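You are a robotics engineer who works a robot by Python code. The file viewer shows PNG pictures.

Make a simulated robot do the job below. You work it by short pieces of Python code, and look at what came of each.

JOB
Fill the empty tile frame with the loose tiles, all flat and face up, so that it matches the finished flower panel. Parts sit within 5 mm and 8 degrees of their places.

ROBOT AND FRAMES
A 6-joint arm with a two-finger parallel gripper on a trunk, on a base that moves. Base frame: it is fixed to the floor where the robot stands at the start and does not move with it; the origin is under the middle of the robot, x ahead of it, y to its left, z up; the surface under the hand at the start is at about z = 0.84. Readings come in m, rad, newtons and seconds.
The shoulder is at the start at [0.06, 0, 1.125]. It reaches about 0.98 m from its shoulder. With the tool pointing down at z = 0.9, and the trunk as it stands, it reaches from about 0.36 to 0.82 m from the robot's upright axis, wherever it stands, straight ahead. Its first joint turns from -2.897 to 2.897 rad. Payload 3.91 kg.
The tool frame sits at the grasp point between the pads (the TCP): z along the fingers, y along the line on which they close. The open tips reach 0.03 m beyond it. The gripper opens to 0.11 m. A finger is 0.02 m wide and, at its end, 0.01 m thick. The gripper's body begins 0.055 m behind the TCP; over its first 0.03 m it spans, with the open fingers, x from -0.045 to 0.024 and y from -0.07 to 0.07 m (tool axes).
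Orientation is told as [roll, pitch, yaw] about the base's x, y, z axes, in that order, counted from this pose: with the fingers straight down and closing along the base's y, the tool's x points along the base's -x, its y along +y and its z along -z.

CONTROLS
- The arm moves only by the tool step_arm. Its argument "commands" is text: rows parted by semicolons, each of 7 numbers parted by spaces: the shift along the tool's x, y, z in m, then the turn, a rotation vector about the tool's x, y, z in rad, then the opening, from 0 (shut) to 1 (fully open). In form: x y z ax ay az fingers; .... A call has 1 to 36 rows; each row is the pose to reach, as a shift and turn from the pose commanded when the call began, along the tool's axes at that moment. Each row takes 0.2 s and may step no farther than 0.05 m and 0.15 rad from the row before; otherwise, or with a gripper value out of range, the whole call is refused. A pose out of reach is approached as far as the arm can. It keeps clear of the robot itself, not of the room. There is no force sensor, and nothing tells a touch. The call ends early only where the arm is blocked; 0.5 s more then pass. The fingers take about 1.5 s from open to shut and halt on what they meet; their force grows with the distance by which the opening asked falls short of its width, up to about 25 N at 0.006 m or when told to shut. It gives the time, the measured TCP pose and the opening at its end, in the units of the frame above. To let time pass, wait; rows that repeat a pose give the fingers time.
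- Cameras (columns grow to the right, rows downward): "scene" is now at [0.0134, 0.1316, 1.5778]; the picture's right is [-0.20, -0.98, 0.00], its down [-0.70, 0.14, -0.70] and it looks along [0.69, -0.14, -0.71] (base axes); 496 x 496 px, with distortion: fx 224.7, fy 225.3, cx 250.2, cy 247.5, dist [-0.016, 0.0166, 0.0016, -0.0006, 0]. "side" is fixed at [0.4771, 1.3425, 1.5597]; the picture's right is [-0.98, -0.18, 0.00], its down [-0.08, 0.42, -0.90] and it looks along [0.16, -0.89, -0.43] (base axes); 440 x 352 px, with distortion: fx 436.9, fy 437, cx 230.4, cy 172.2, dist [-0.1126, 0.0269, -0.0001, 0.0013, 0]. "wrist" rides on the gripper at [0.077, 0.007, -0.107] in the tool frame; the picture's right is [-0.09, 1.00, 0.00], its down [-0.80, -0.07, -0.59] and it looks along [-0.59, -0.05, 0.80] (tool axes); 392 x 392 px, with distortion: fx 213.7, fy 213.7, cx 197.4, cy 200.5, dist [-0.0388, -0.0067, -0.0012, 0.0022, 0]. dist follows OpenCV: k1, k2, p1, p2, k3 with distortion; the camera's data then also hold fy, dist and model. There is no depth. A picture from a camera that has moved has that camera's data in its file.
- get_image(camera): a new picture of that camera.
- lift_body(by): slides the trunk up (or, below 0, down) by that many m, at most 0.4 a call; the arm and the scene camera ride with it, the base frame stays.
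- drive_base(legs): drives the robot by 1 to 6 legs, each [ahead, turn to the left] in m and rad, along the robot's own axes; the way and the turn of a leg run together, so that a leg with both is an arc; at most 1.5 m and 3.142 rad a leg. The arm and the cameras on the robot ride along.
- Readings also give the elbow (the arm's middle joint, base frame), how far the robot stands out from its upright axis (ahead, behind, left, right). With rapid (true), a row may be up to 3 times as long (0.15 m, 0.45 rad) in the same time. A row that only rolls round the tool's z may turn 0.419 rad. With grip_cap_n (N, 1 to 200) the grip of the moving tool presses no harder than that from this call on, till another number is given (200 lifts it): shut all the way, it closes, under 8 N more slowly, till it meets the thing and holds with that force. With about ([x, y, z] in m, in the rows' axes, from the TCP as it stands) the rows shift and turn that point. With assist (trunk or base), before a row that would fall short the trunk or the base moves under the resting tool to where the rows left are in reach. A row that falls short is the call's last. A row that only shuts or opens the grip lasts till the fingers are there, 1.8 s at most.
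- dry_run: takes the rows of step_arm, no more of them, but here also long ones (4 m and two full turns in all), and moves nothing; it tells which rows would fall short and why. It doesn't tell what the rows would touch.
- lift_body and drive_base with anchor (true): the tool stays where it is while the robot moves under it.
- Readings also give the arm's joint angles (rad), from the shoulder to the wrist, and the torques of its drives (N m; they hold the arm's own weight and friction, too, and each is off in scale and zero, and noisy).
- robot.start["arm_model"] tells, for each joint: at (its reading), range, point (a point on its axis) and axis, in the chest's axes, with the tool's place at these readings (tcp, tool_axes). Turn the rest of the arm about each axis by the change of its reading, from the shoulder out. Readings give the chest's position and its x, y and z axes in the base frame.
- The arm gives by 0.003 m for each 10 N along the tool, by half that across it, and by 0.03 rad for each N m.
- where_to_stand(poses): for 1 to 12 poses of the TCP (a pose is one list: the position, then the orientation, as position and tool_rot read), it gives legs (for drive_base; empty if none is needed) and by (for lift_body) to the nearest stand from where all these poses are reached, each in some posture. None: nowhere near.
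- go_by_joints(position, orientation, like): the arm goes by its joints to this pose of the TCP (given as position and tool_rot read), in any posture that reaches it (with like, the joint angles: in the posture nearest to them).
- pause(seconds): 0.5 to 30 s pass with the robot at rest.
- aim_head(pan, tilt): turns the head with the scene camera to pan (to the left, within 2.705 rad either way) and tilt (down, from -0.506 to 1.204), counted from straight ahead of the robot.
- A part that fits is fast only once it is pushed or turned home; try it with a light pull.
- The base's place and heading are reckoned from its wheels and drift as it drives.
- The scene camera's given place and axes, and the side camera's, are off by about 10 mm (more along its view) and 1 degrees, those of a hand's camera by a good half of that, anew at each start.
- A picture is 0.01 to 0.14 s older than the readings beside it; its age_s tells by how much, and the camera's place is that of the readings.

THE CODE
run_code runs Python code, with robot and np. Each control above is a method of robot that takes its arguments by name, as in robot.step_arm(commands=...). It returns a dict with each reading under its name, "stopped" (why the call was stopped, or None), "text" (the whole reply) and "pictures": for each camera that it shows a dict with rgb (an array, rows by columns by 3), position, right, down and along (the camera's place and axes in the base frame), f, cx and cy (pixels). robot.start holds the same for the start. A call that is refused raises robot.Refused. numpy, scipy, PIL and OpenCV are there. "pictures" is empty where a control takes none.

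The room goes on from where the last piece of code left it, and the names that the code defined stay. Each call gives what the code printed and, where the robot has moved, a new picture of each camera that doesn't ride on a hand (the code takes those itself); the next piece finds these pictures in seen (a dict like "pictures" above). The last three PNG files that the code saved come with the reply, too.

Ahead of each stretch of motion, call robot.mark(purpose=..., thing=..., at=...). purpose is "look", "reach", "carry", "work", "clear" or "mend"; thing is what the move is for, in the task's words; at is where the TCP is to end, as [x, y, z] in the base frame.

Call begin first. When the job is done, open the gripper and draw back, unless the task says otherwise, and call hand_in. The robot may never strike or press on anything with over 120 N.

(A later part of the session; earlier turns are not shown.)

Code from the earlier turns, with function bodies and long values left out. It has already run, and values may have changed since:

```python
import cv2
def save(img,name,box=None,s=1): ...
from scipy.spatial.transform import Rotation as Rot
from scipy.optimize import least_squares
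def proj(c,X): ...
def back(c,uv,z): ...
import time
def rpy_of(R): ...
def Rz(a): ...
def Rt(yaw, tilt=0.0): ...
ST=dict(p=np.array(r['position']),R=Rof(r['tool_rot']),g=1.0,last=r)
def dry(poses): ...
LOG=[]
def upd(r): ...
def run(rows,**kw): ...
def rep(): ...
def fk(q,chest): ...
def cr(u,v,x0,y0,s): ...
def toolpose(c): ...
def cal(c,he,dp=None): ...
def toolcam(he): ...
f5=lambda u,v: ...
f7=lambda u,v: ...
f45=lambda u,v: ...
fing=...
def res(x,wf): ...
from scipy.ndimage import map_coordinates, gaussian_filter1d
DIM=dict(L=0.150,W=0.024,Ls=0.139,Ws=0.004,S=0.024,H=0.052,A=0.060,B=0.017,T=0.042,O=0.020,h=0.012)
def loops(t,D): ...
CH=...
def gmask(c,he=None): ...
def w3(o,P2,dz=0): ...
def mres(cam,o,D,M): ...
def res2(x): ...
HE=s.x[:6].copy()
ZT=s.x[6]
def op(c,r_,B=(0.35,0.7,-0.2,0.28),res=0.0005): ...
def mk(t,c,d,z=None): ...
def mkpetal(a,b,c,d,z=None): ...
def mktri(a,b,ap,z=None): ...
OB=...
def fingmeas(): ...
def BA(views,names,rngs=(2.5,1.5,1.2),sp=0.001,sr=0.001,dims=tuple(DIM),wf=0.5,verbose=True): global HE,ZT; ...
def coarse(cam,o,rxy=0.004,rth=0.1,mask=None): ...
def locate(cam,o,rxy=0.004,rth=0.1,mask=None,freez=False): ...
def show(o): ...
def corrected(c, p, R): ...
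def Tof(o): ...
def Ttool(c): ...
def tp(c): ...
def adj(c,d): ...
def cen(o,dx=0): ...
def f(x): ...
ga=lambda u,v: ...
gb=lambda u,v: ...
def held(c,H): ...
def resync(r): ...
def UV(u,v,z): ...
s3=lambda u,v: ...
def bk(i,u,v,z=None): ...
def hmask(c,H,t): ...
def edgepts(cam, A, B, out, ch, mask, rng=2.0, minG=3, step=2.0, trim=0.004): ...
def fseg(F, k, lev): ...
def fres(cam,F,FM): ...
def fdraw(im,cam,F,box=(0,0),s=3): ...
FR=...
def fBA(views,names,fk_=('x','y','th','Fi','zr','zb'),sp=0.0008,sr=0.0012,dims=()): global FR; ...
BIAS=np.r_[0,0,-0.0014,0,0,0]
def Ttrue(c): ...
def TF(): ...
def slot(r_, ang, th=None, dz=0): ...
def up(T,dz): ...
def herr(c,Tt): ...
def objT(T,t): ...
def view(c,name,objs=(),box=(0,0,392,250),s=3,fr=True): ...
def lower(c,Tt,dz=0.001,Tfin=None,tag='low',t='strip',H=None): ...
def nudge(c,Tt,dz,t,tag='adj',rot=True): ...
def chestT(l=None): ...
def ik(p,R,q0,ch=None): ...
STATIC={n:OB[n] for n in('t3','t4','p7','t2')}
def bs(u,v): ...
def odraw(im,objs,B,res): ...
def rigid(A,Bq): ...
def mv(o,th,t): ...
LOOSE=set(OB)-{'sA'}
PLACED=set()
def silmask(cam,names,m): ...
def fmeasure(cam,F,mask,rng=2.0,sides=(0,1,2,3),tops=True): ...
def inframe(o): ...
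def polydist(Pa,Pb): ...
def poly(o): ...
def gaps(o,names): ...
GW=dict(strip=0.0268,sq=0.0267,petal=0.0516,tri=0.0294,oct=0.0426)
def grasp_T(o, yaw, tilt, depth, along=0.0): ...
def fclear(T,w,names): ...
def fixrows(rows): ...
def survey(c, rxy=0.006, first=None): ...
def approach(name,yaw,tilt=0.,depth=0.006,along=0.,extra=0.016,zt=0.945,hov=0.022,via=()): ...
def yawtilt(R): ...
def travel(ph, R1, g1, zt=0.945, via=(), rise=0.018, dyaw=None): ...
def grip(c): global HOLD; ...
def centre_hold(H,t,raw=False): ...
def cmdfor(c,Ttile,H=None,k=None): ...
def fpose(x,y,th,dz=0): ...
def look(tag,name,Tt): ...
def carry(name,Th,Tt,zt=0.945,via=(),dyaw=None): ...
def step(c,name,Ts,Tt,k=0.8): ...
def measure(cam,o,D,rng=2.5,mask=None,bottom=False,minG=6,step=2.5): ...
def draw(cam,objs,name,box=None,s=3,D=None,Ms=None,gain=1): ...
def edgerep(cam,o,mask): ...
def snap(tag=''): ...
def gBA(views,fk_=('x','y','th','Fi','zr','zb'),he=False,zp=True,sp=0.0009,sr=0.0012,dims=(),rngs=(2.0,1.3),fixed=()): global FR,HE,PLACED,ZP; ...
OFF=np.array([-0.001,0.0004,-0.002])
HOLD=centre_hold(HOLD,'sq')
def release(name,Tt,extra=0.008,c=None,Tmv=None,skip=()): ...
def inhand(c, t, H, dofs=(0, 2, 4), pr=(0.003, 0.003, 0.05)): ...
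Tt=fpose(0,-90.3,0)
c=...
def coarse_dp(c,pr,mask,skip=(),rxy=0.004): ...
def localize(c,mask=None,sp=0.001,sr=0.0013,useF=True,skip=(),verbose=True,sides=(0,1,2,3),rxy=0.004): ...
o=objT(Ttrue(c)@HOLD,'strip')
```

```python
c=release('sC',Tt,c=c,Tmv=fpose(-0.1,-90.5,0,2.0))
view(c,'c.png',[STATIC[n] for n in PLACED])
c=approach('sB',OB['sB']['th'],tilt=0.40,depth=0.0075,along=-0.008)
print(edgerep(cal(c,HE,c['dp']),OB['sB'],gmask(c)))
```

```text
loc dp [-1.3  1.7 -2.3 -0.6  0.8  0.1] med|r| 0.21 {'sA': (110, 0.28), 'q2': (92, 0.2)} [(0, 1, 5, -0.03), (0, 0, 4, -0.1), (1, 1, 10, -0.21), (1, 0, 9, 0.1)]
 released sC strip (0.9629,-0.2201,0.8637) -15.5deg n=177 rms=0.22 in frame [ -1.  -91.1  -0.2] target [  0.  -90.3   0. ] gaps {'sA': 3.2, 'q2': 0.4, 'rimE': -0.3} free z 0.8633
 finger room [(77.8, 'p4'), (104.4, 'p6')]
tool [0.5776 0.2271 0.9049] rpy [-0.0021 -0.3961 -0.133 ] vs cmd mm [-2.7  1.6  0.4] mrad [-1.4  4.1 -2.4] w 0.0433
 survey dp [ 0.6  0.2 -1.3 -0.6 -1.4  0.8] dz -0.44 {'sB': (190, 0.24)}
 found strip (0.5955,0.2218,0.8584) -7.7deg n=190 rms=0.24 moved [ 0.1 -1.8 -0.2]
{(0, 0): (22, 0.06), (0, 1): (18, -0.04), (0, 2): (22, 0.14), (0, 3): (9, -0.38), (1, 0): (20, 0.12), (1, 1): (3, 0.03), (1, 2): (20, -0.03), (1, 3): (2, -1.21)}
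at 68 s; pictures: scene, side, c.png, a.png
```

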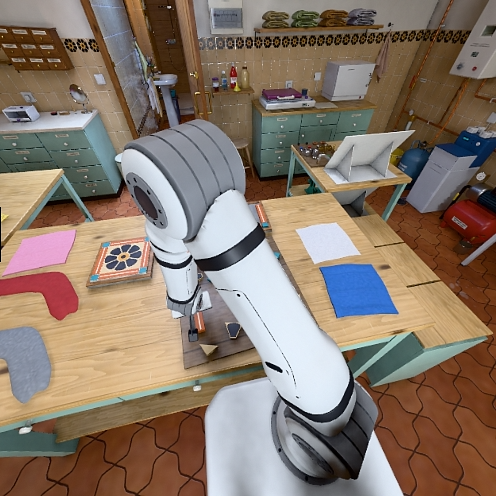

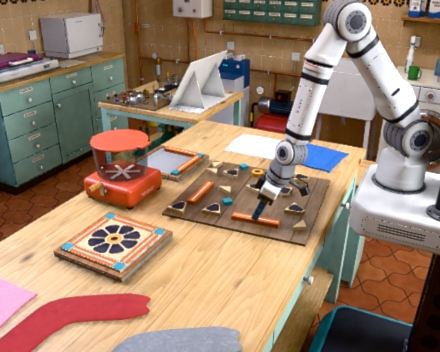

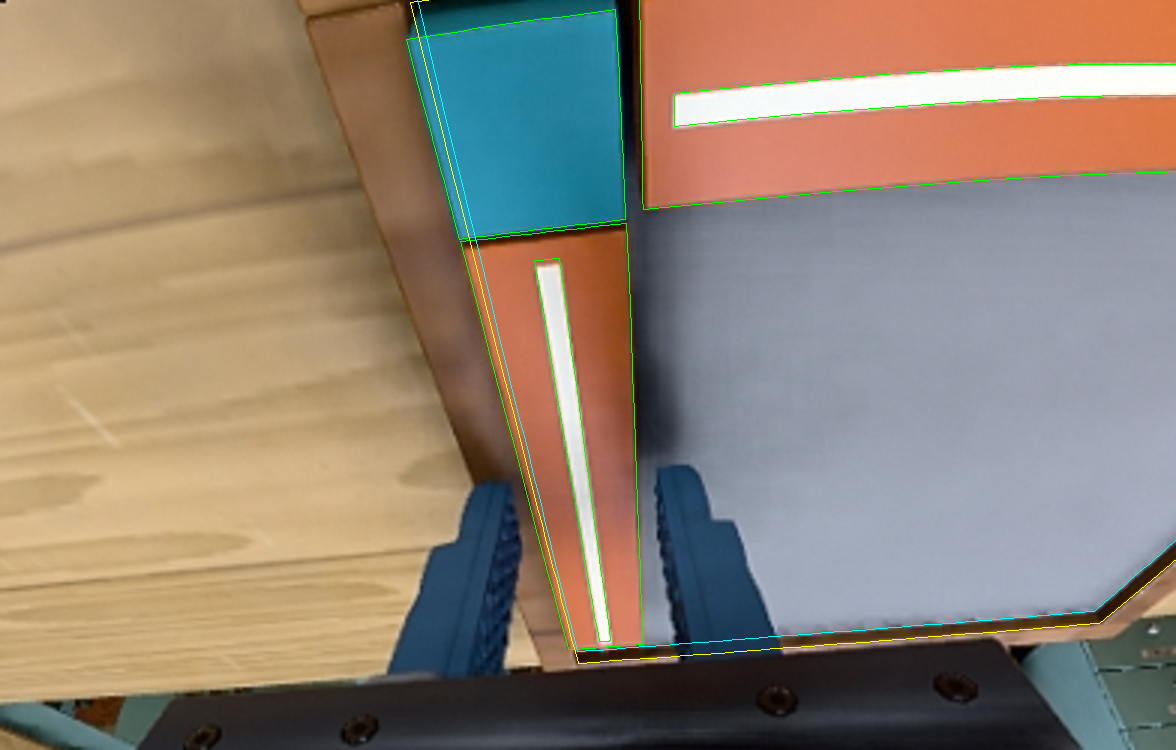

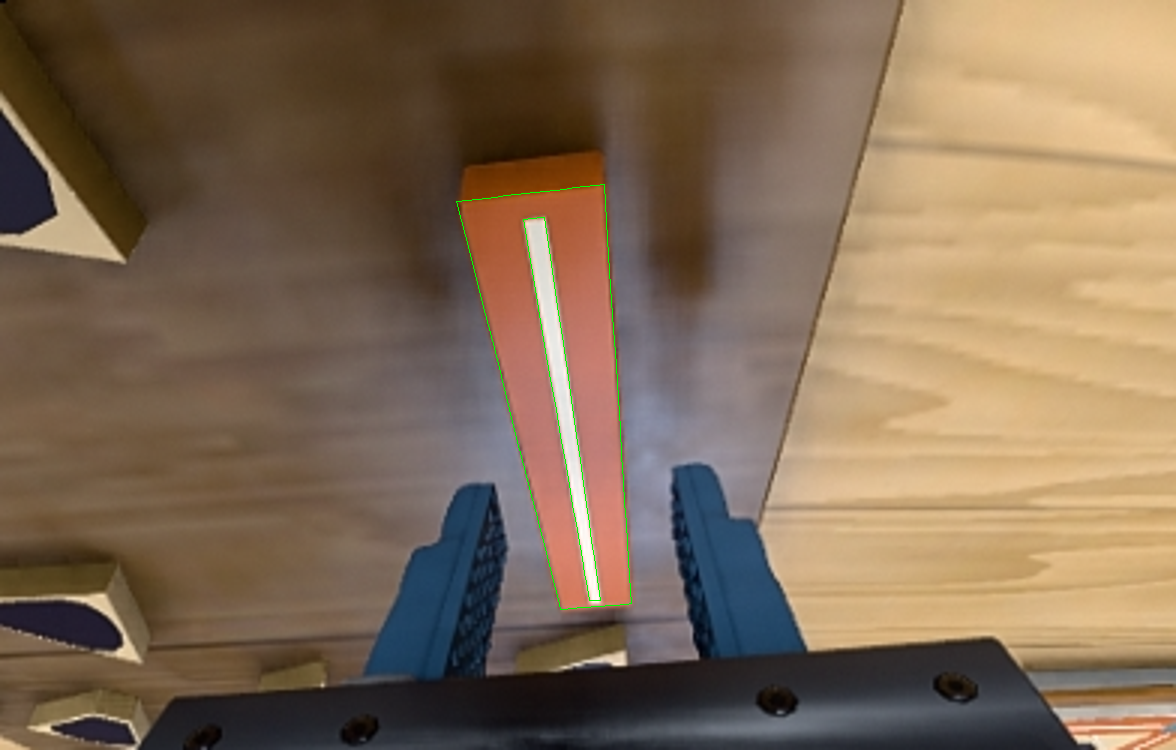

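```python
_measure=measure
def measure(cam,o,D,*a,**k):
    if o['t']=='strip' and o['z']>ZT+0.003:
        CH['strip'][0]=(1,0,-0.3)
        try: return _measure(cam,o,D,*a,**k)
        finally: CH['strip'][0]=(1,0,-0.7)
    return _measure(cam,o,D,*a,**k)
cr_=[x for x in LOG if x['tag']=='rel_sC'][0]; o=locate(cal(cr_,HE,cr_['dp']),mv(OB['sC'],0,Rz(FR['th'])[:2,0]*0.0007),0); print(np.round(inframe(o),1),edgerep(cal(cr_,HE,cr_['dp']),o,gmask(cr_))); OB['sC']=STATIC['sC']=o
c=grip(c)
def tofr(P): return ((np.atleast_2d(P)-[FR['x'],FR['y'],0])@Rz(FR['th'])).round(3)
c17=LOG[17]; print('feet',tofr(back(cal(c17,HE,c17['dp']),[s3(165,690),s3(565,657)],0.84)))
print('lid, base (old frame, +3mm)',tofr(np.array([UV(1.006,0.378,1.03),UV(1.016,0.285,1.03),UV(0.905,0.276,0.91),UV(1.072,0.28,0.91)])+[-0.004,0.006,0]))
Tn=fpose(0,90.5,0)@np.linalg.inv(HOLD)
print('body corners',tofr((np.array([[x,0.07,z,1] for x in(-.045,.024) for z in(-.055,-.085,-.12)])@Tn.T)[:,:3]))
```

```text
[  0.  -91.1  -0.2] {(0, 0): (22, 0.19), (0, 1): (20, -0.03), (0, 2): (22, 0.42), (1, 0): (20, 0.07), (1, 1): (4, -0.07), (1, 2): (20, -0.0), (1, 3): (2, -0.68)}
tool [0.5815 0.2233 0.884 ] rpy [ 0.0054 -0.3998 -0.1344] vs cmd mm [-0.4  0.5  0.1] mrad [4.  1.  1.4] w 0.0263
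 survey dp [ 0.2  1.  -1.4 -0.7 -0.   0.4] dz -0.24 {'sB': (150, 0.14)}
 gripped strip (0.5952,0.2223,0.8584) -7.8deg n=150 rms=0.14 free z 0.8585 in hand mm [-3.2 -0.2 27.5] yaw off -0.2 depth 7.4
feet [[ 0.087  0.174  0.84 ]
 [-0.074  0.172  0.84 ]]
lid, base (old frame, +3mm) [[ 0.007  0.264  1.03 ]
 [ 0.019  0.171  1.03 ]
 [-0.092  0.16   0.91 ]
 [ 0.075  0.167  0.91 ]]
body corners [[ 0.006  0.16   0.956]
 [-0.006  0.16   0.984]
 [-0.019  0.16   1.016]
 [-0.057  0.16   0.929]
 [-0.069  0.16   0.957]
 [-0.083  0.16   0.989]]
at 70 s; pictures: scene, side, b.png
```

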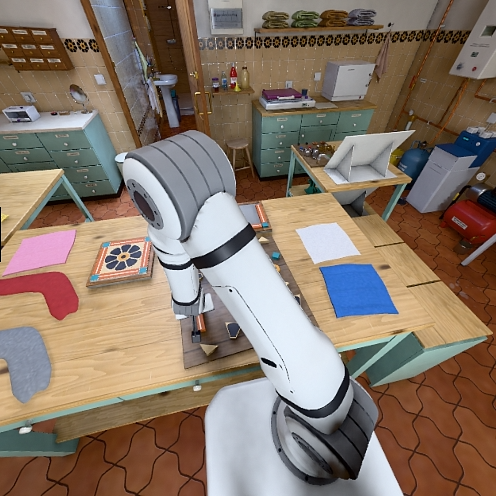

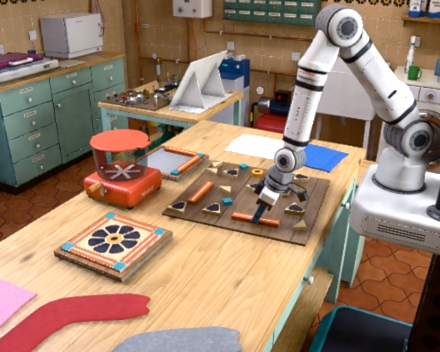

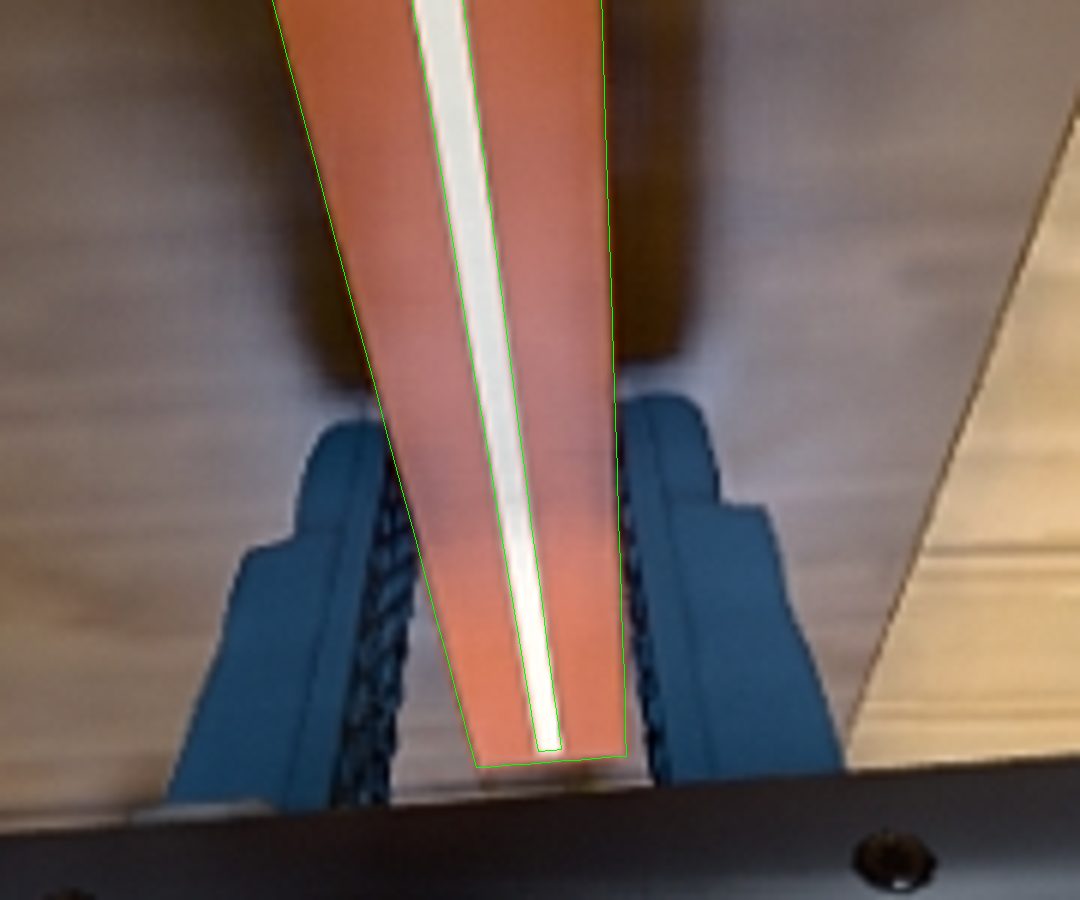

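```python
Tt=fpose(0,90.5,0)
v1=(fpose(-170,72,0)@np.linalg.inv(HOLD))[:3,3]; v1[2]=0.945
c=carry('sB',fpose(2,80,0,21),Tt,zt=0.935,via=[v1])
inhand(c,'strip',HOLD);
save(c['rgb'],'a.png',(196,60,392,330),4)
```

```text
loc dp [-1.9  3.1 -0.9  0.9  2.3  0.5] med|r| 0.25 {'sA': (110, 0.22), 'q1': (57, 0.16), 'sC': (49, 0.28)} [(0, 1, 22, -0.36), (0, 0, 24, -0.09), (1, 1, 33, 0.63)]
 held tile off target (frame axes) mm [-1.39 -7.1  20.15] mrad [-3.4 -1.9  0.2]
 seen-cmd [-3.4  4.7 -2.9] held at [-1.4 83.4  0. ] slip [-0.   0.1  0. ] gaps {'sA': 0.6, 'q1': -0.3} w 0.0263 tq -32.33
 in hand: med|r| before 0.12 after 0.11 change {0: np.float64(0.1), 2: np.float64(-0.5), 4: np.float64(5.0)} n 142
at 74 s; pictures: scene, side, c.png, a.png
```

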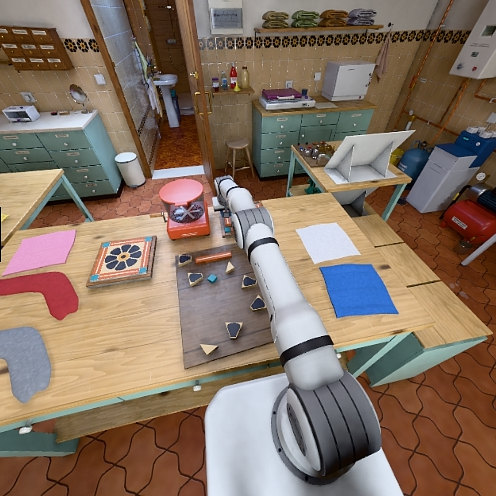

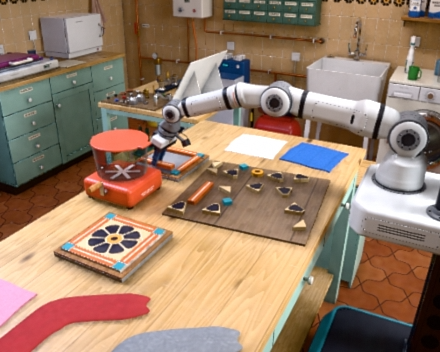

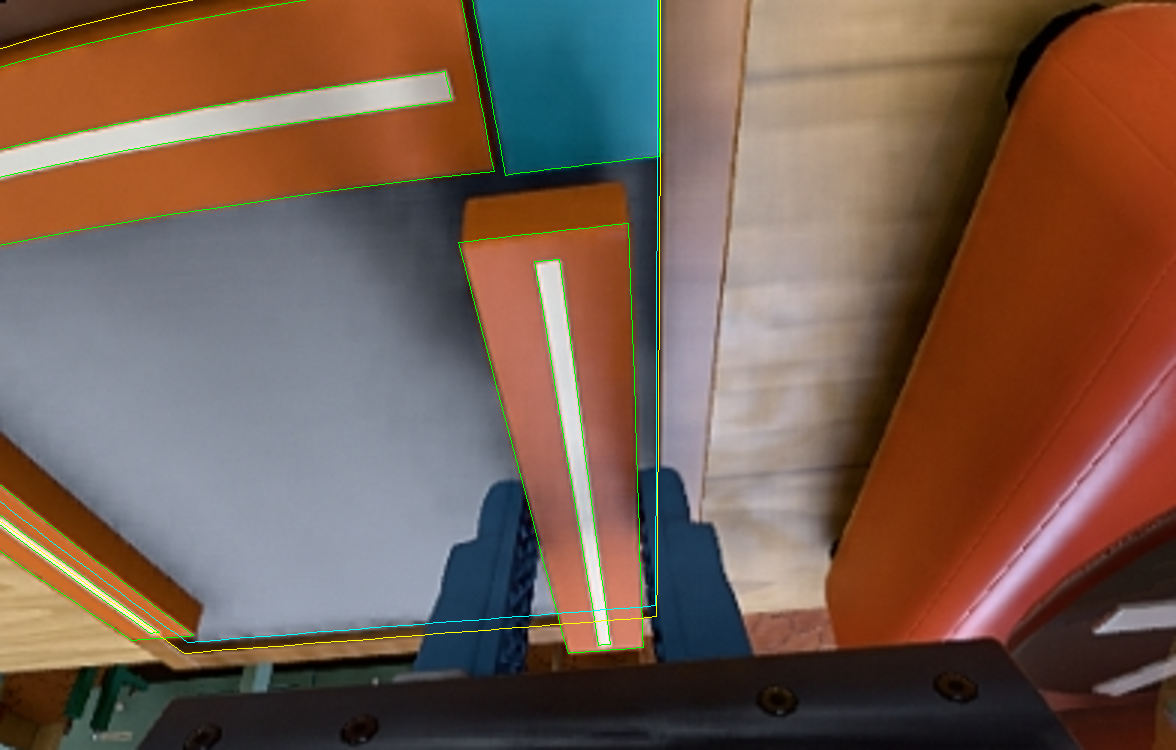

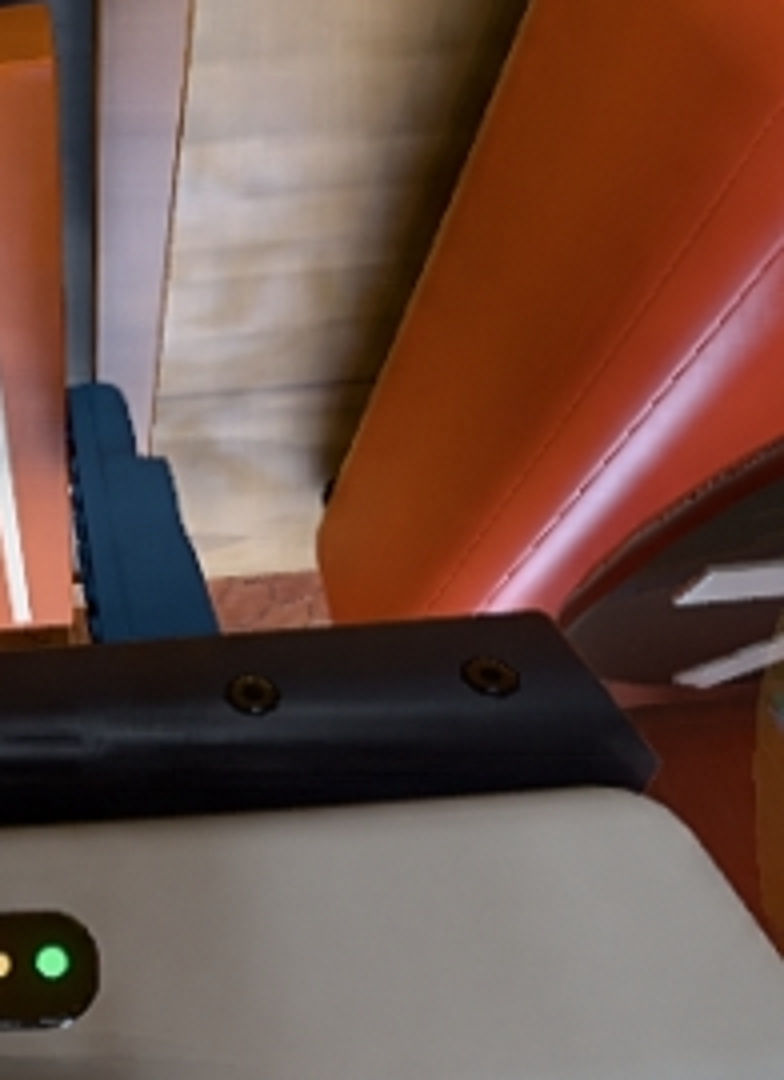

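```python
save(seen['scene']['rgb'],'a.png',(160,160,280,250),8)
c=step(c,'sB',[fpose(2,86,0,20),fpose(2,88,0,16),fpose(1.8,88.2,0,10),fpose(1.5,88.5,0,4),fpose(1,89,0,2.3),fpose(0.3,89.6,0,2.0)],Tt,k=0.6)
```

```text
loc dp [-2.2  1.6 -1.8 -1.5 -0.1 -0.3] med|r| 0.29 {'sA': (116, 0.38), 'q1': (50, 0.11), 'sC': (37, 0.35)} []
 held tile off target (frame axes) mm [-0.04 -1.68  2.2 ] mrad [-4.4 -4.  -2.7]
 seen-cmd [-3.   2.5 -2.4] held at [-0.  88.8 -0.2] slip [-0.   0.1  0. ] gaps {'sA': 2.0, 'q1': 1.0, 'rimW': 2.1} w 0.0263 tq -30.46
at 75 s; pictures: scene, side, a.png, c.png
```

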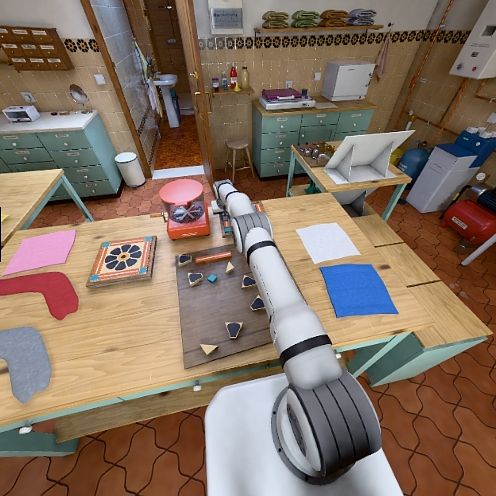

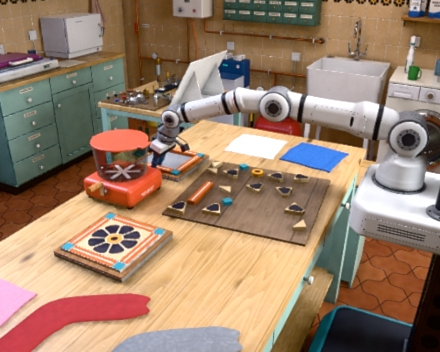

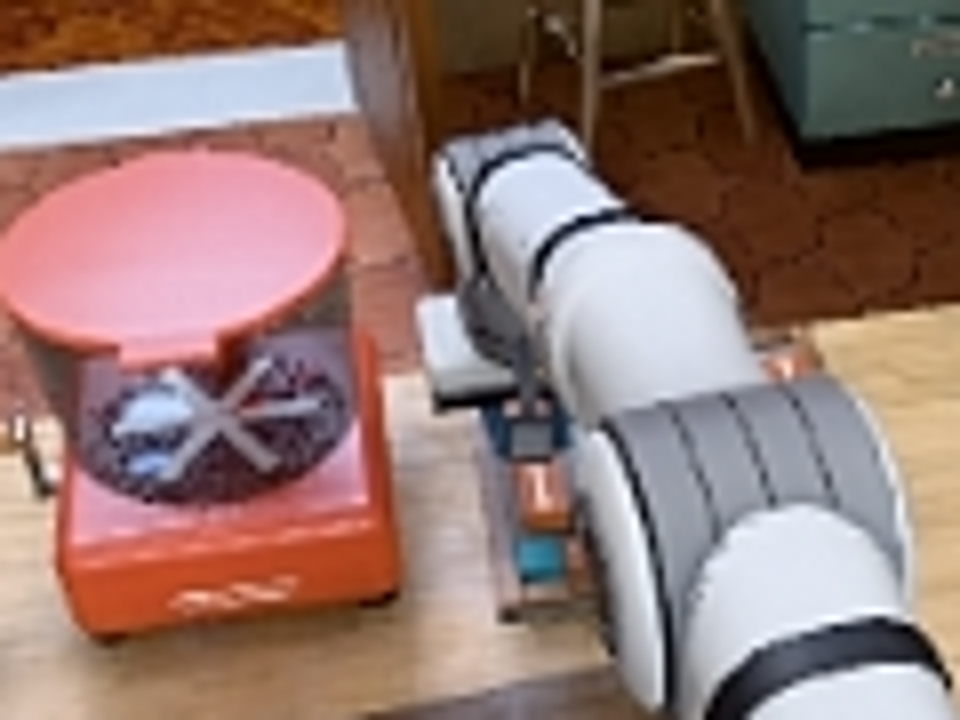

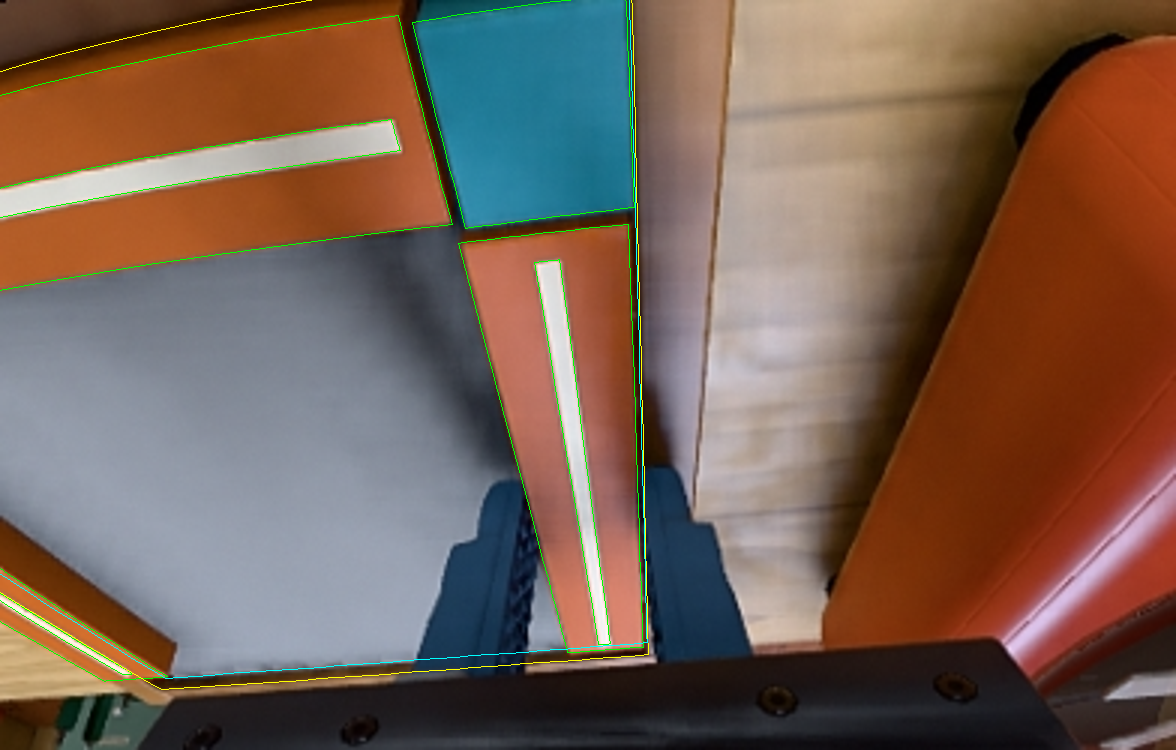

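```python
c=release('sB',Tt,c=c,Tmv=fpose(0.2,90.4,0,2.0)); view(c,'c.png',[STATIC[n] for n in PLACED])
def travel(ph,R1,g1,zt=0.945,via=(),rise=0.018,dyaw=None):
    p0=ST['p']; R0_=ST['R']; g0=ST['g']; via=[np.asarray(v) for v in via]
    def un(d): d=d.copy(); d[2]=0; return d/max(np.linalg.norm(d),1e-9),np.linalg.norm(d)
    u0,D0_=un((via[0] if via else ph)-p0); u1,D1=un(ph-(via[-1] if via else p0))
    a=p0+[0,0,rise]; b=p0+u0*min(0.04,D0_/3); b[2]=max(zt,a[2]); e=ph-u1*min(0.035,D1/3); e[2]=max(zt,ph[2]+0.012); f_=ph-u1*0.006+[0,0,0.009]
    y0,t0=yawtilt(R0_); y1,t1=yawtilt(R1); h=ST['last']['robot x, y, heading'][2]; wr=lambda y:(y-h+np.pi)%(2*np.pi)-np.pi
    dy=(wr(y1)-wr(y0)) if dyaw is None else dyaw
    # the lean is blended as a vector, the roll about the tool's axis on top of it
    l0=Rot.from_matrix(R0_@Rt(y0).T).as_rotvec(); l1=Rot.from_matrix(R1@Rt(y1).T).as_rotvec()
    Pm=np.array([b]+via+[e]); cl=np.r_[0,np.cumsum(np.linalg.norm(np.diff(Pm,axis=0),axis=1))]
    n=int(np.ceil(max(cl[-1]/0.047,np.hypot(dy,np.linalg.norm(l1-l0))/0.138,1)))
    rows=[(a,R0_,g0),(b,R0_,g0)]
    for i in range(1,n+1):
        s_=i/n; rows.append((np.array([np.interp(s_*cl[-1],cl,Pm[:,j]) for j in range(3)]),Rot.from_rotvec(l0+(l1-l0)*s_).as_matrix()@Rt(y0+dy*s_),g0+(g1-g0)*s_))
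    rows+=[(f_,R1,g1),(ph+[0,0,0.002],R1,g1),(ph,R1,g1)]
    return fixrows(rows)
def chestnow():
    cp,cR=chestT(); h=ST['last']['robot x, y, heading'][2]
    return cp,(cR if np.abs(cR-Rz(h)).sum()<np.abs(cR.T-Rz(h)).sum() else cR.T)
def check(rows):
    q=np.array(ST['last']['joint angles']); ch=chestnow(); Q=[]
    for p,R,g in rows: q,e=ik(p,R,q,ch); Q.append(q)
    Q=np.array(Q); print(' rows',len(rows),dry(rows[:36]),'| q end',Q[-1].round(2),'max step',np.abs(np.diff(Q,axis=0)).max(0).round(2),'min|q5|',np.abs(Q[:,5]).min().round(2),'max q3',Q[:,3].max().round(2))
def pre(name,yaw,tilt=0.,depth=0.006,along=0.,extra=0.016,zt=0.945,hov=0.022,via=()):
    o=OB[name]; T=grasp_T(o,yaw,tilt,depth,along); print(' finger room',fclear(T,GW[o['t']]+extra,LOOSE-{name}))
    rows=travel(T[:3,3]+[0,0,hov],T[:3,:3],0.4,zt,via); check(rows+[(T[:3,3],T[:3,:3],0.4)])
def fpt(x,y,z): p=TF()@[x/1000,y/1000,0,1]; p[2]=z; return p[:3]
print(ST['last']['joint angles'])
pre('t1',OB['t1']['th']+np.pi/2,0.2,0.0075,via=[fpt(-170,80,0.945)])
```

```text
loc dp [-2.3  1.4 -2.5 -2.1 -0.2  1.3] med|r| 0.28 {'sA': (113, 0.35), 'q1': (69, 0.17), 'sC': (34, 0.39)} []
 released sB strip (1.0120,-0.0456,0.8637) -15.3deg n=184 rms=0.35 in frame [ 0.4 90.2 -0. ] target [-0.  90.5  0. ] gaps {'sA': 3.0, 'q1': 1.4, 'rimW': 0.9} free z 0.8626
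[-0.113, 1.4, 0.0, 0.475, -0.056, 0.876, 0.147]
 finger room [(78.5, 'p4'), (45.3, 'p4')]
 rows 21 every row is in reach | q end [-0.8   0.57  0.    2.38 -0.26  0.38  2.9 ] max step [0.08 0.14 0.   0.25 0.05 0.11 0.2 ] min|q5| 0.38 max q3 2.38
at 76 s; pictures: scene, side, c.png
```

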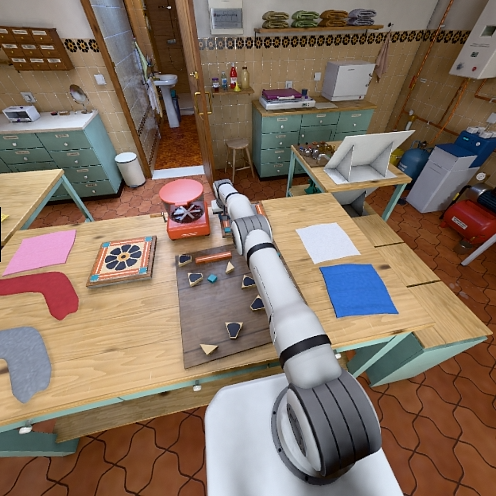

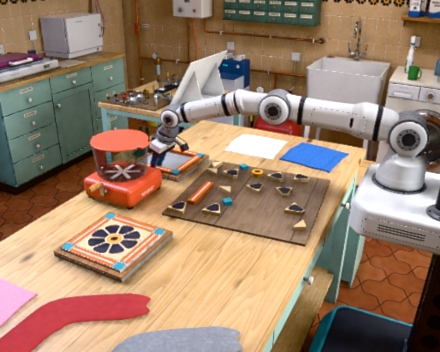

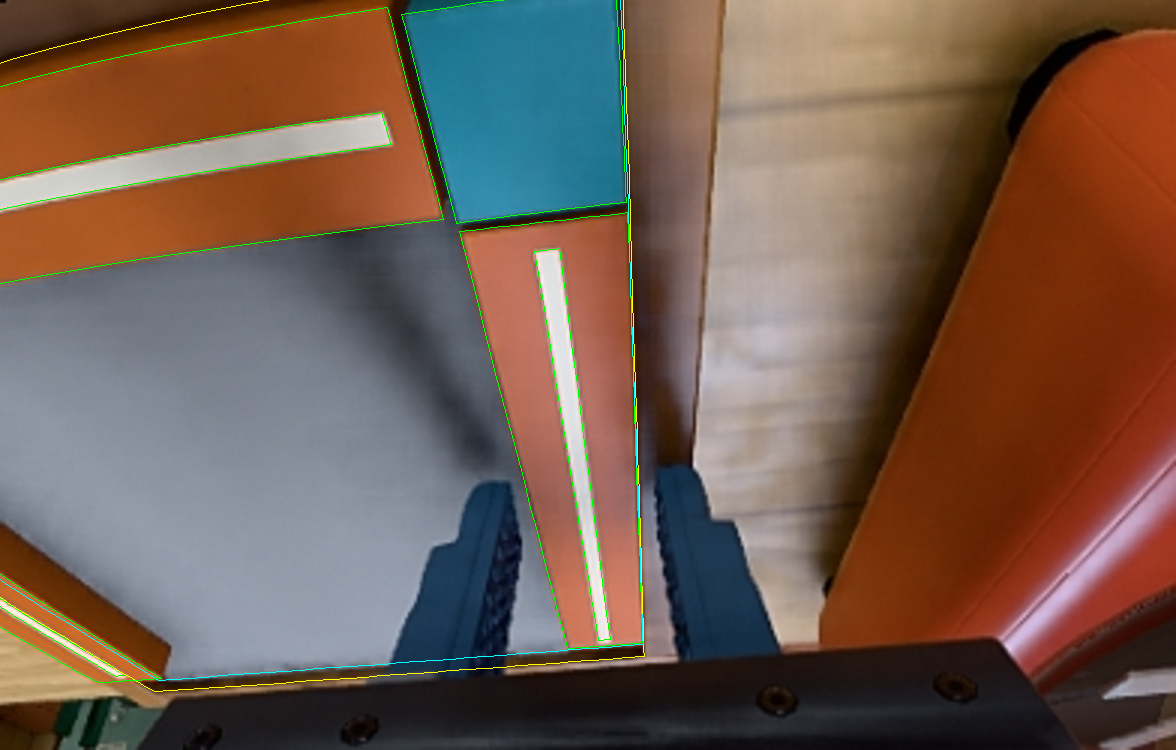

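```python
tags=[x['tag'] for x in LOG]; print(list(enumerate(tags))[14:])
iq=tags.index('rel_q2')
for i in range(14,iq): LOG[i]['vis']=[n for n in LOG[i].get('vis',[]) if n!='sA']
V=[8,9,10,13]+[i for i in range(14,len(LOG)) if tags[i][:3] in('car','stp','rel') and i not in(14,)]
V=[i for i in V if tags[i]!='stp_q1']
t0=time.time(); gBA(V,he=True,dims=('W','Ws','S','Ls')); print(time.time()-t0)
pre('t1',OB['t1']['th']-np.pi/2,-0.2,0.0075,via=[fpt(-170,80,0.945)])
```

```text
[(14, 'rel_sA'), (15, 'hov_q1'), (16, 'grip_q1'), (17, 'car_q1'), (18, 'stp_q1'), (19, 'rel_q1'), (20, 'hov_q2'), (21, 'grip_q2'), (22, 'car_q2'), (23, 'stp_q2'), (24, 'stp_q2'), (25, 'rel_q2'), (26, 'hov_sC'), (27, 'grip_sC'), (28, 'car_sC'), (29, 'stp_sC'), (30, 'rel_sC'), (31, 'hov_sB'), (32, 'grip_sB'), (33, 'car_sB'), (34, 'stp_sB'), (35, 'rel_sB')]
rms 0.195 HE [  2.1   1.3  -8.7   4.4   1.3 -10.2] ZP 0.8641 {'x': 0.988, 'y': -0.134, 'th': -0.2668, 'Fi': 0.1042, 'Fo': 0.118, 'zr': 0.8558, 'zb': 0.8505} sd [0.2  0.26 0.26 1.16 0.07 0.17 0.18] {'W': np.float64(26.37), 'Ws': np.float64(4.14), 'S': np.float64(26.74), 'Ls': np.float64(141.01)}
mean dp-prior [ 0.   -0.    0.   -0.03  0.01 -0.04] sd [0.36 0.71 0.42 0.4  0.46 0.72]
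  q1 [-89.1  90.5 -89.9] {'sA': 1.7, 'sB': 1.4, 'rimW': 0.3, 'rimS': 1.7}
  q2 [-89.5 -90.6  -0.3] {'sA': 2.9, 'sC': 1.5, 'rimS': 1.3, 'rimE': 0.2}
  sA [-90.4   0.6  89.8] {'sB': 3.5, 'q2': 2.9, 'q1': 1.7, 'sC': 4.2, 'rimS': 0.4}
  sB [ 0.6 90.6 -0.1] {'sA': 3.5, 'q1': 1.4, 'rimW': 0.3}
  sC [  0.3 -90.8  -0.2] {'sA': 4.2, 'q2': 1.5, 'rimE': -0.1}
58.93979835510254
 finger room [(45.3, 'p4'), (78.5, 'p4')]
 rows 19 every row is in reach | q end [-0.8   0.57  0.    2.38 -0.26  0.38 -0.24] max step [0.09 0.14 0.   0.25 0.05 0.11 0.09] min|q5| 0.38 max q3 2.38
at 76 s; pictures: scene, side
```

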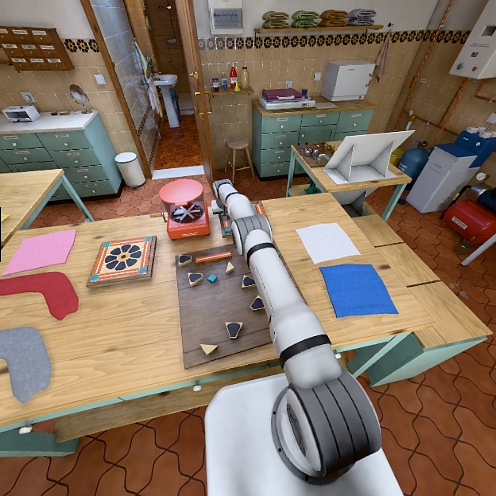

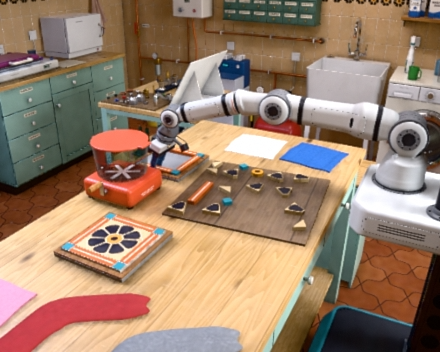

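```python
DIM['W']=0.0266
for i,n in((4,'strip'),(27,'strip'),(32,'strip')):
    c_=LOG[i]; Tt_=Ttool(c_); yw,tl=yawtilt(Tt_[:3,:3]); pp=(Tt_@[0,0,0.024,1])[:3]
    o=locate(cal(c_,HE,BIAS if i>5 else None),dict(t='strip',x=pp[0]+0.006*np.cos(yw)*(i>5),y=pp[1]+0.006*np.sin(yw)*(i>5),z=ZT,th=yw),0.005,0.02)
    T_=Tt_.copy(); T_[:3,3]+=BIAS[:3]*(i>5); H=np.linalg.inv(T_)@Tof(o); print(i,(H[:3,3]*1000).round(2),H[1,0].round(4))
print(np.array([proj(toolcam(HE),a)-b for a,b in fing]).round(1).tolist())
c=approach('t1',OB['t1']['th']-np.pi/2,tilt=-0.2,depth=0.0075,via=[fpt(-170,80,0.945)])
print(edgerep(cal(c,HE,c['dp']),OB['t1'],gmask(c)))
```

```text
4 [-0.3  -0.59 23.67] 0.0033
27 [-3.8  -0.61 27.83] -0.0014
32 [-1.93 -0.6  27.  ] -0.0051
[[1.4, 0.2], [1.3, 3.2], [-0.4, 0.4], [0.8, 4.0], [1.3, 0.2], [1.1, 1.0], [0.3, 0.2], [-0.2, 1.7]]
 finger room [(45.3, 'p4'), (78.5, 'p4')]
tool [0.4514 0.234  0.9056] rpy [0.0024 0.2024 1.0344] vs cmd mm [-1.1 -1.4  0.7] mrad [-0.8  3.3 -0.5] w 0.0447
 survey dp [-0.   0.4 -1.2  0.1 -0.3  0.8] dz 0.16 {'p4': (162, 0.11), 't1': (103, 0.18)}
 found tri (0.4517,0.2310,0.8590) 149.3deg n=103 rms=0.18 moved [ 1.3 -0.7  0.1]
{(0, 0): (18, 0.01), (0, 1): (26, 0.04), (0, 2): (17, 0.02)}
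at 80 s; pictures: scene, side, a.png
```

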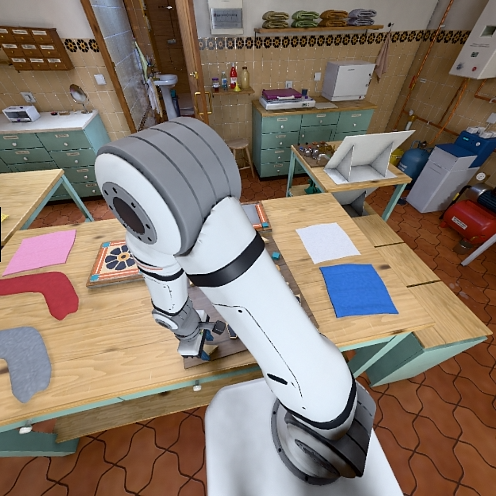

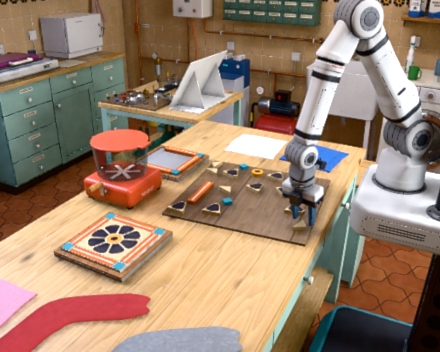

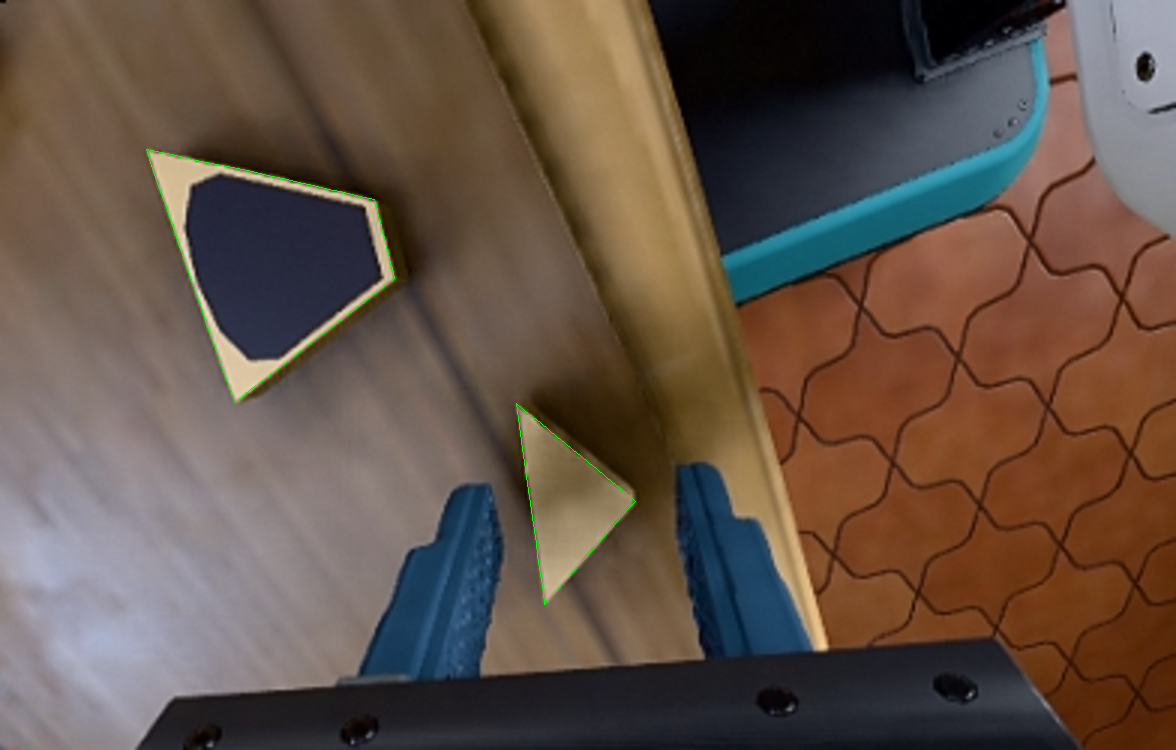

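```python
def centre_hold(H,t,raw=False):
    H=H.copy(); H[1,3]=-0.0006
    e=H[:3,0] if abs(H[1,0])<0.7 else H[:3,1]; n=H[:3,2]
    a=np.arcsin(np.clip(e[1],-1,1)); best=min((abs((Rot.from_rotvec(n*s*a).as_matrix()@e)[1]),s) for s in(1,-1))[1]
    H[:3,:3]=Rot.from_rotvec(n*best*a*0.7).as_matrix()@H[:3,:3]
    return H
for n in LOOSE: OB[n]['z']=ZT
c=grip(c); print(HOLD.round(4)); print(edgerep(cal(c,HE,c['dp']),OB['t1'],gmask(c)))
Tt=fpose(-65.3,-65.3,-135); Th=fpose(-61,-61,-135,21); Tn=Th@np.linalg.inv(HOLD)
check(travel(Tn[:3,3]-OFF,Tn[:3,:3],0.))
```

```text
tool [0.4555 0.235  0.883 ] rpy [-0.0045  0.1972  1.0315] vs cmd mm [ 0.7  0.  -0.6] mrad [-0.3 -3.8 -3. ] w 0.0281
 survey dp [-0.2  0.9 -0.   1.8 -0.2 -0.9] dz 0.67 {'p4': (186, 0.19), 't1': (75, 0.15)}
 gripped tri (0.4533,0.2312,0.8584) 148.9deg n=75 rms=0.15 free z 0.8584 in hand mm [ 0.2 -0.5 25. ] yaw off -0.2 depth 6.8
[[-2.100e-03  9.809e-01  1.944e-01  2.000e-04]
 [ 1.000e+00  2.800e-03 -3.700e-03 -5.000e-04]
 [-4.200e-03  1.943e-01 -9.809e-01  2.500e-02]
 [ 0.000e+00  0.000e+00  0.000e+00  1.000e+00]]
{(0, 0): (19, 0.02), (0, 1): (8, 0.02), (0, 2): (17, 0.02)}
 rows 18 every row is in reach | q end [ 0.04  1.29  0.    0.61 -0.15  1.1  -2.34] max step [0.1  0.14 0.   0.24 0.04 0.1  0.16] min|q5| 0.43 max q3 2.38
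at 82 s; pictures: scene, side, b.png
```

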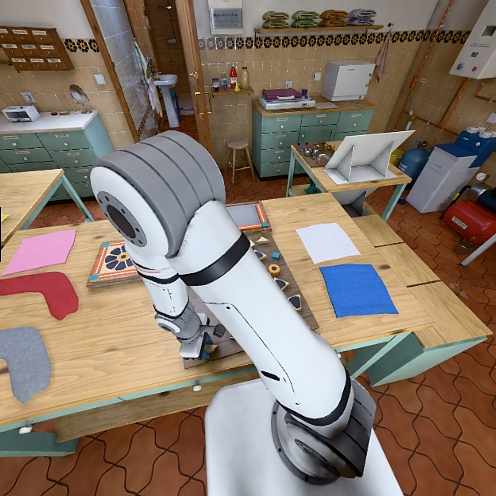

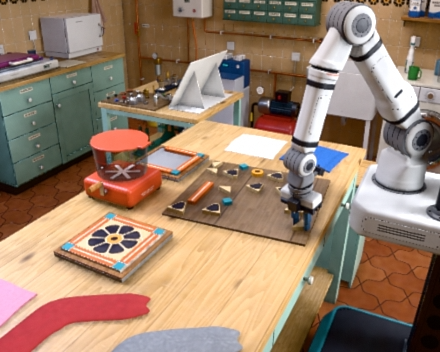

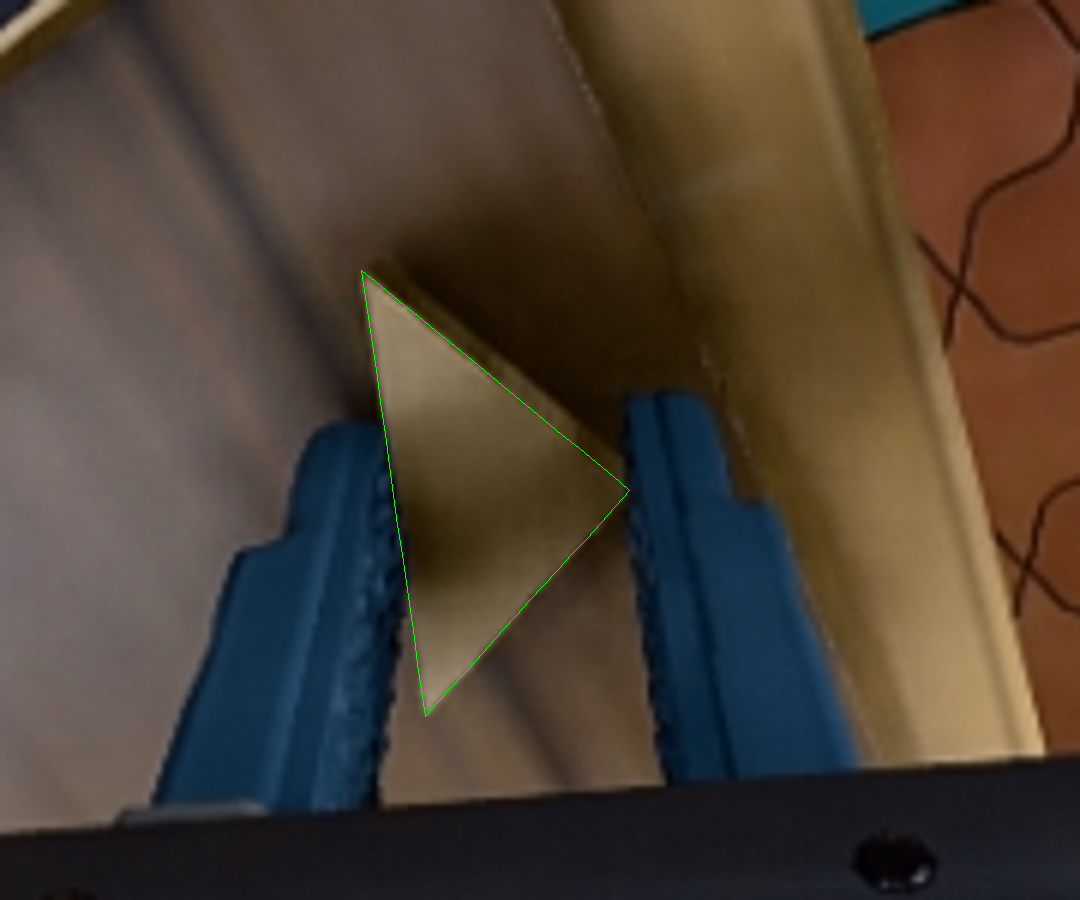

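```python
OFF=np.array([-0.0015,0.0003,-0.002])
c=carry('t1',Th,Tt); inhand(c,'tri',HOLD);
```

```text
loc dp [-0.5  0.3 -1.8  0.2  0.4 -0.6] med|r| 0.14 {'sA': (10, 0.29), 'q2': (27, 0.12), 'sC': (151, 0.12), 'sB': (33, 0.22)} [(0, 1, 34, 0.07), (0, 0, 24, -0.99)]
 held tile off target (frame axes) mm [ 4.48  3.12 21.34] mrad [-1.3  0.3  2.7]
 seen-cmd [-1.6 -0.9 -1.7] held at [ -60.8  -62.2 -134.8] slip [ 0.   0.3 -0.3] gaps {'sA': 5.9, 'q2': 6.7, 'sC': 4.6} w 0.0281 tq -31.14
 in hand: med|r| before 0.18 after 0.15 change {0: np.float64(-0.2), 2: np.float64(0.2), 4: np.float64(-25.8)} n 76
at 86 s; pictures: scene, side, c.png
```

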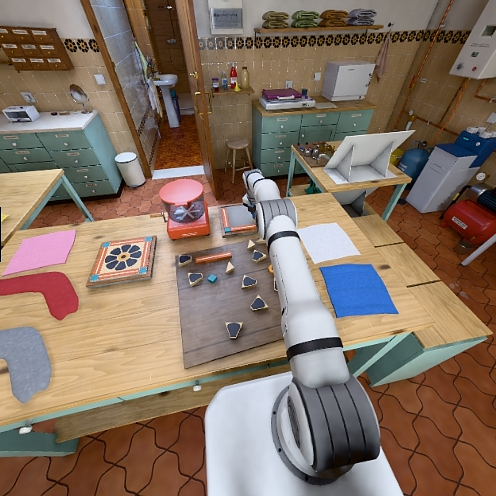

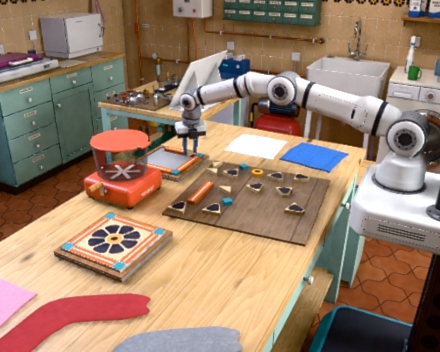

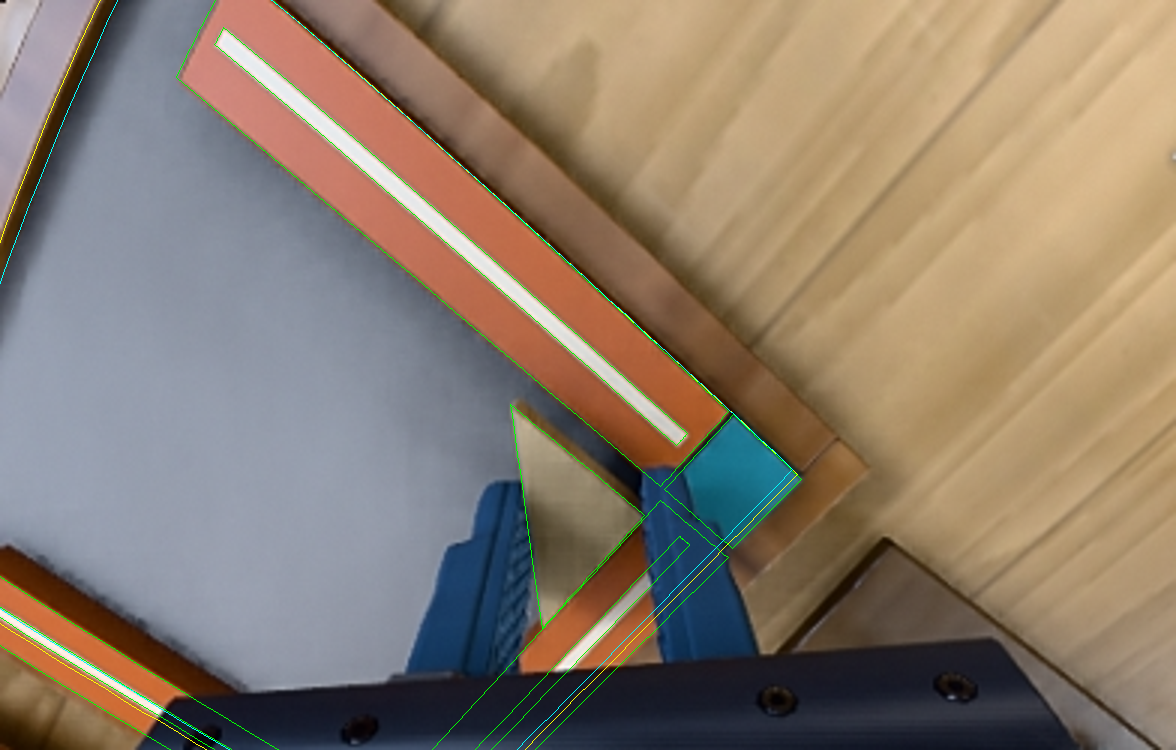

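```python
c=step(c,'t1',[fpose(-62.5,-62.8,-135,16),fpose(-63,-63,-135,10),fpose(-64.2,-64.4,-135,8.6),fpose(-65,-65.2,-135,8.3)],Tt,k=0.7)
```

```text
loc dp [ 1.3 -0.4 -2.3  1.9 -0.1  1. ] med|r| 0.17 {'sA': (9, 0.62), 'q2': (25, 0.16), 'sC': (148, 0.16), 'sB': (26, 0.21)} [(0, 1, 15, -0.25)]
 held tile off target (frame axes) mm [ 1.33  0.81 10.57] mrad [-2.8  1.  -6.6]
 seen-cmd [-0.3 -0.   0.5] held at [ -64.   -64.5 -135.4] slip [-0.1  0.2 -0.2] gaps {'sA': 2.9, 'q2': 2.9, 'sC': 2.3} w 0.0281 tq -28.19
at 87 s; pictures: scene, side, c.png
```

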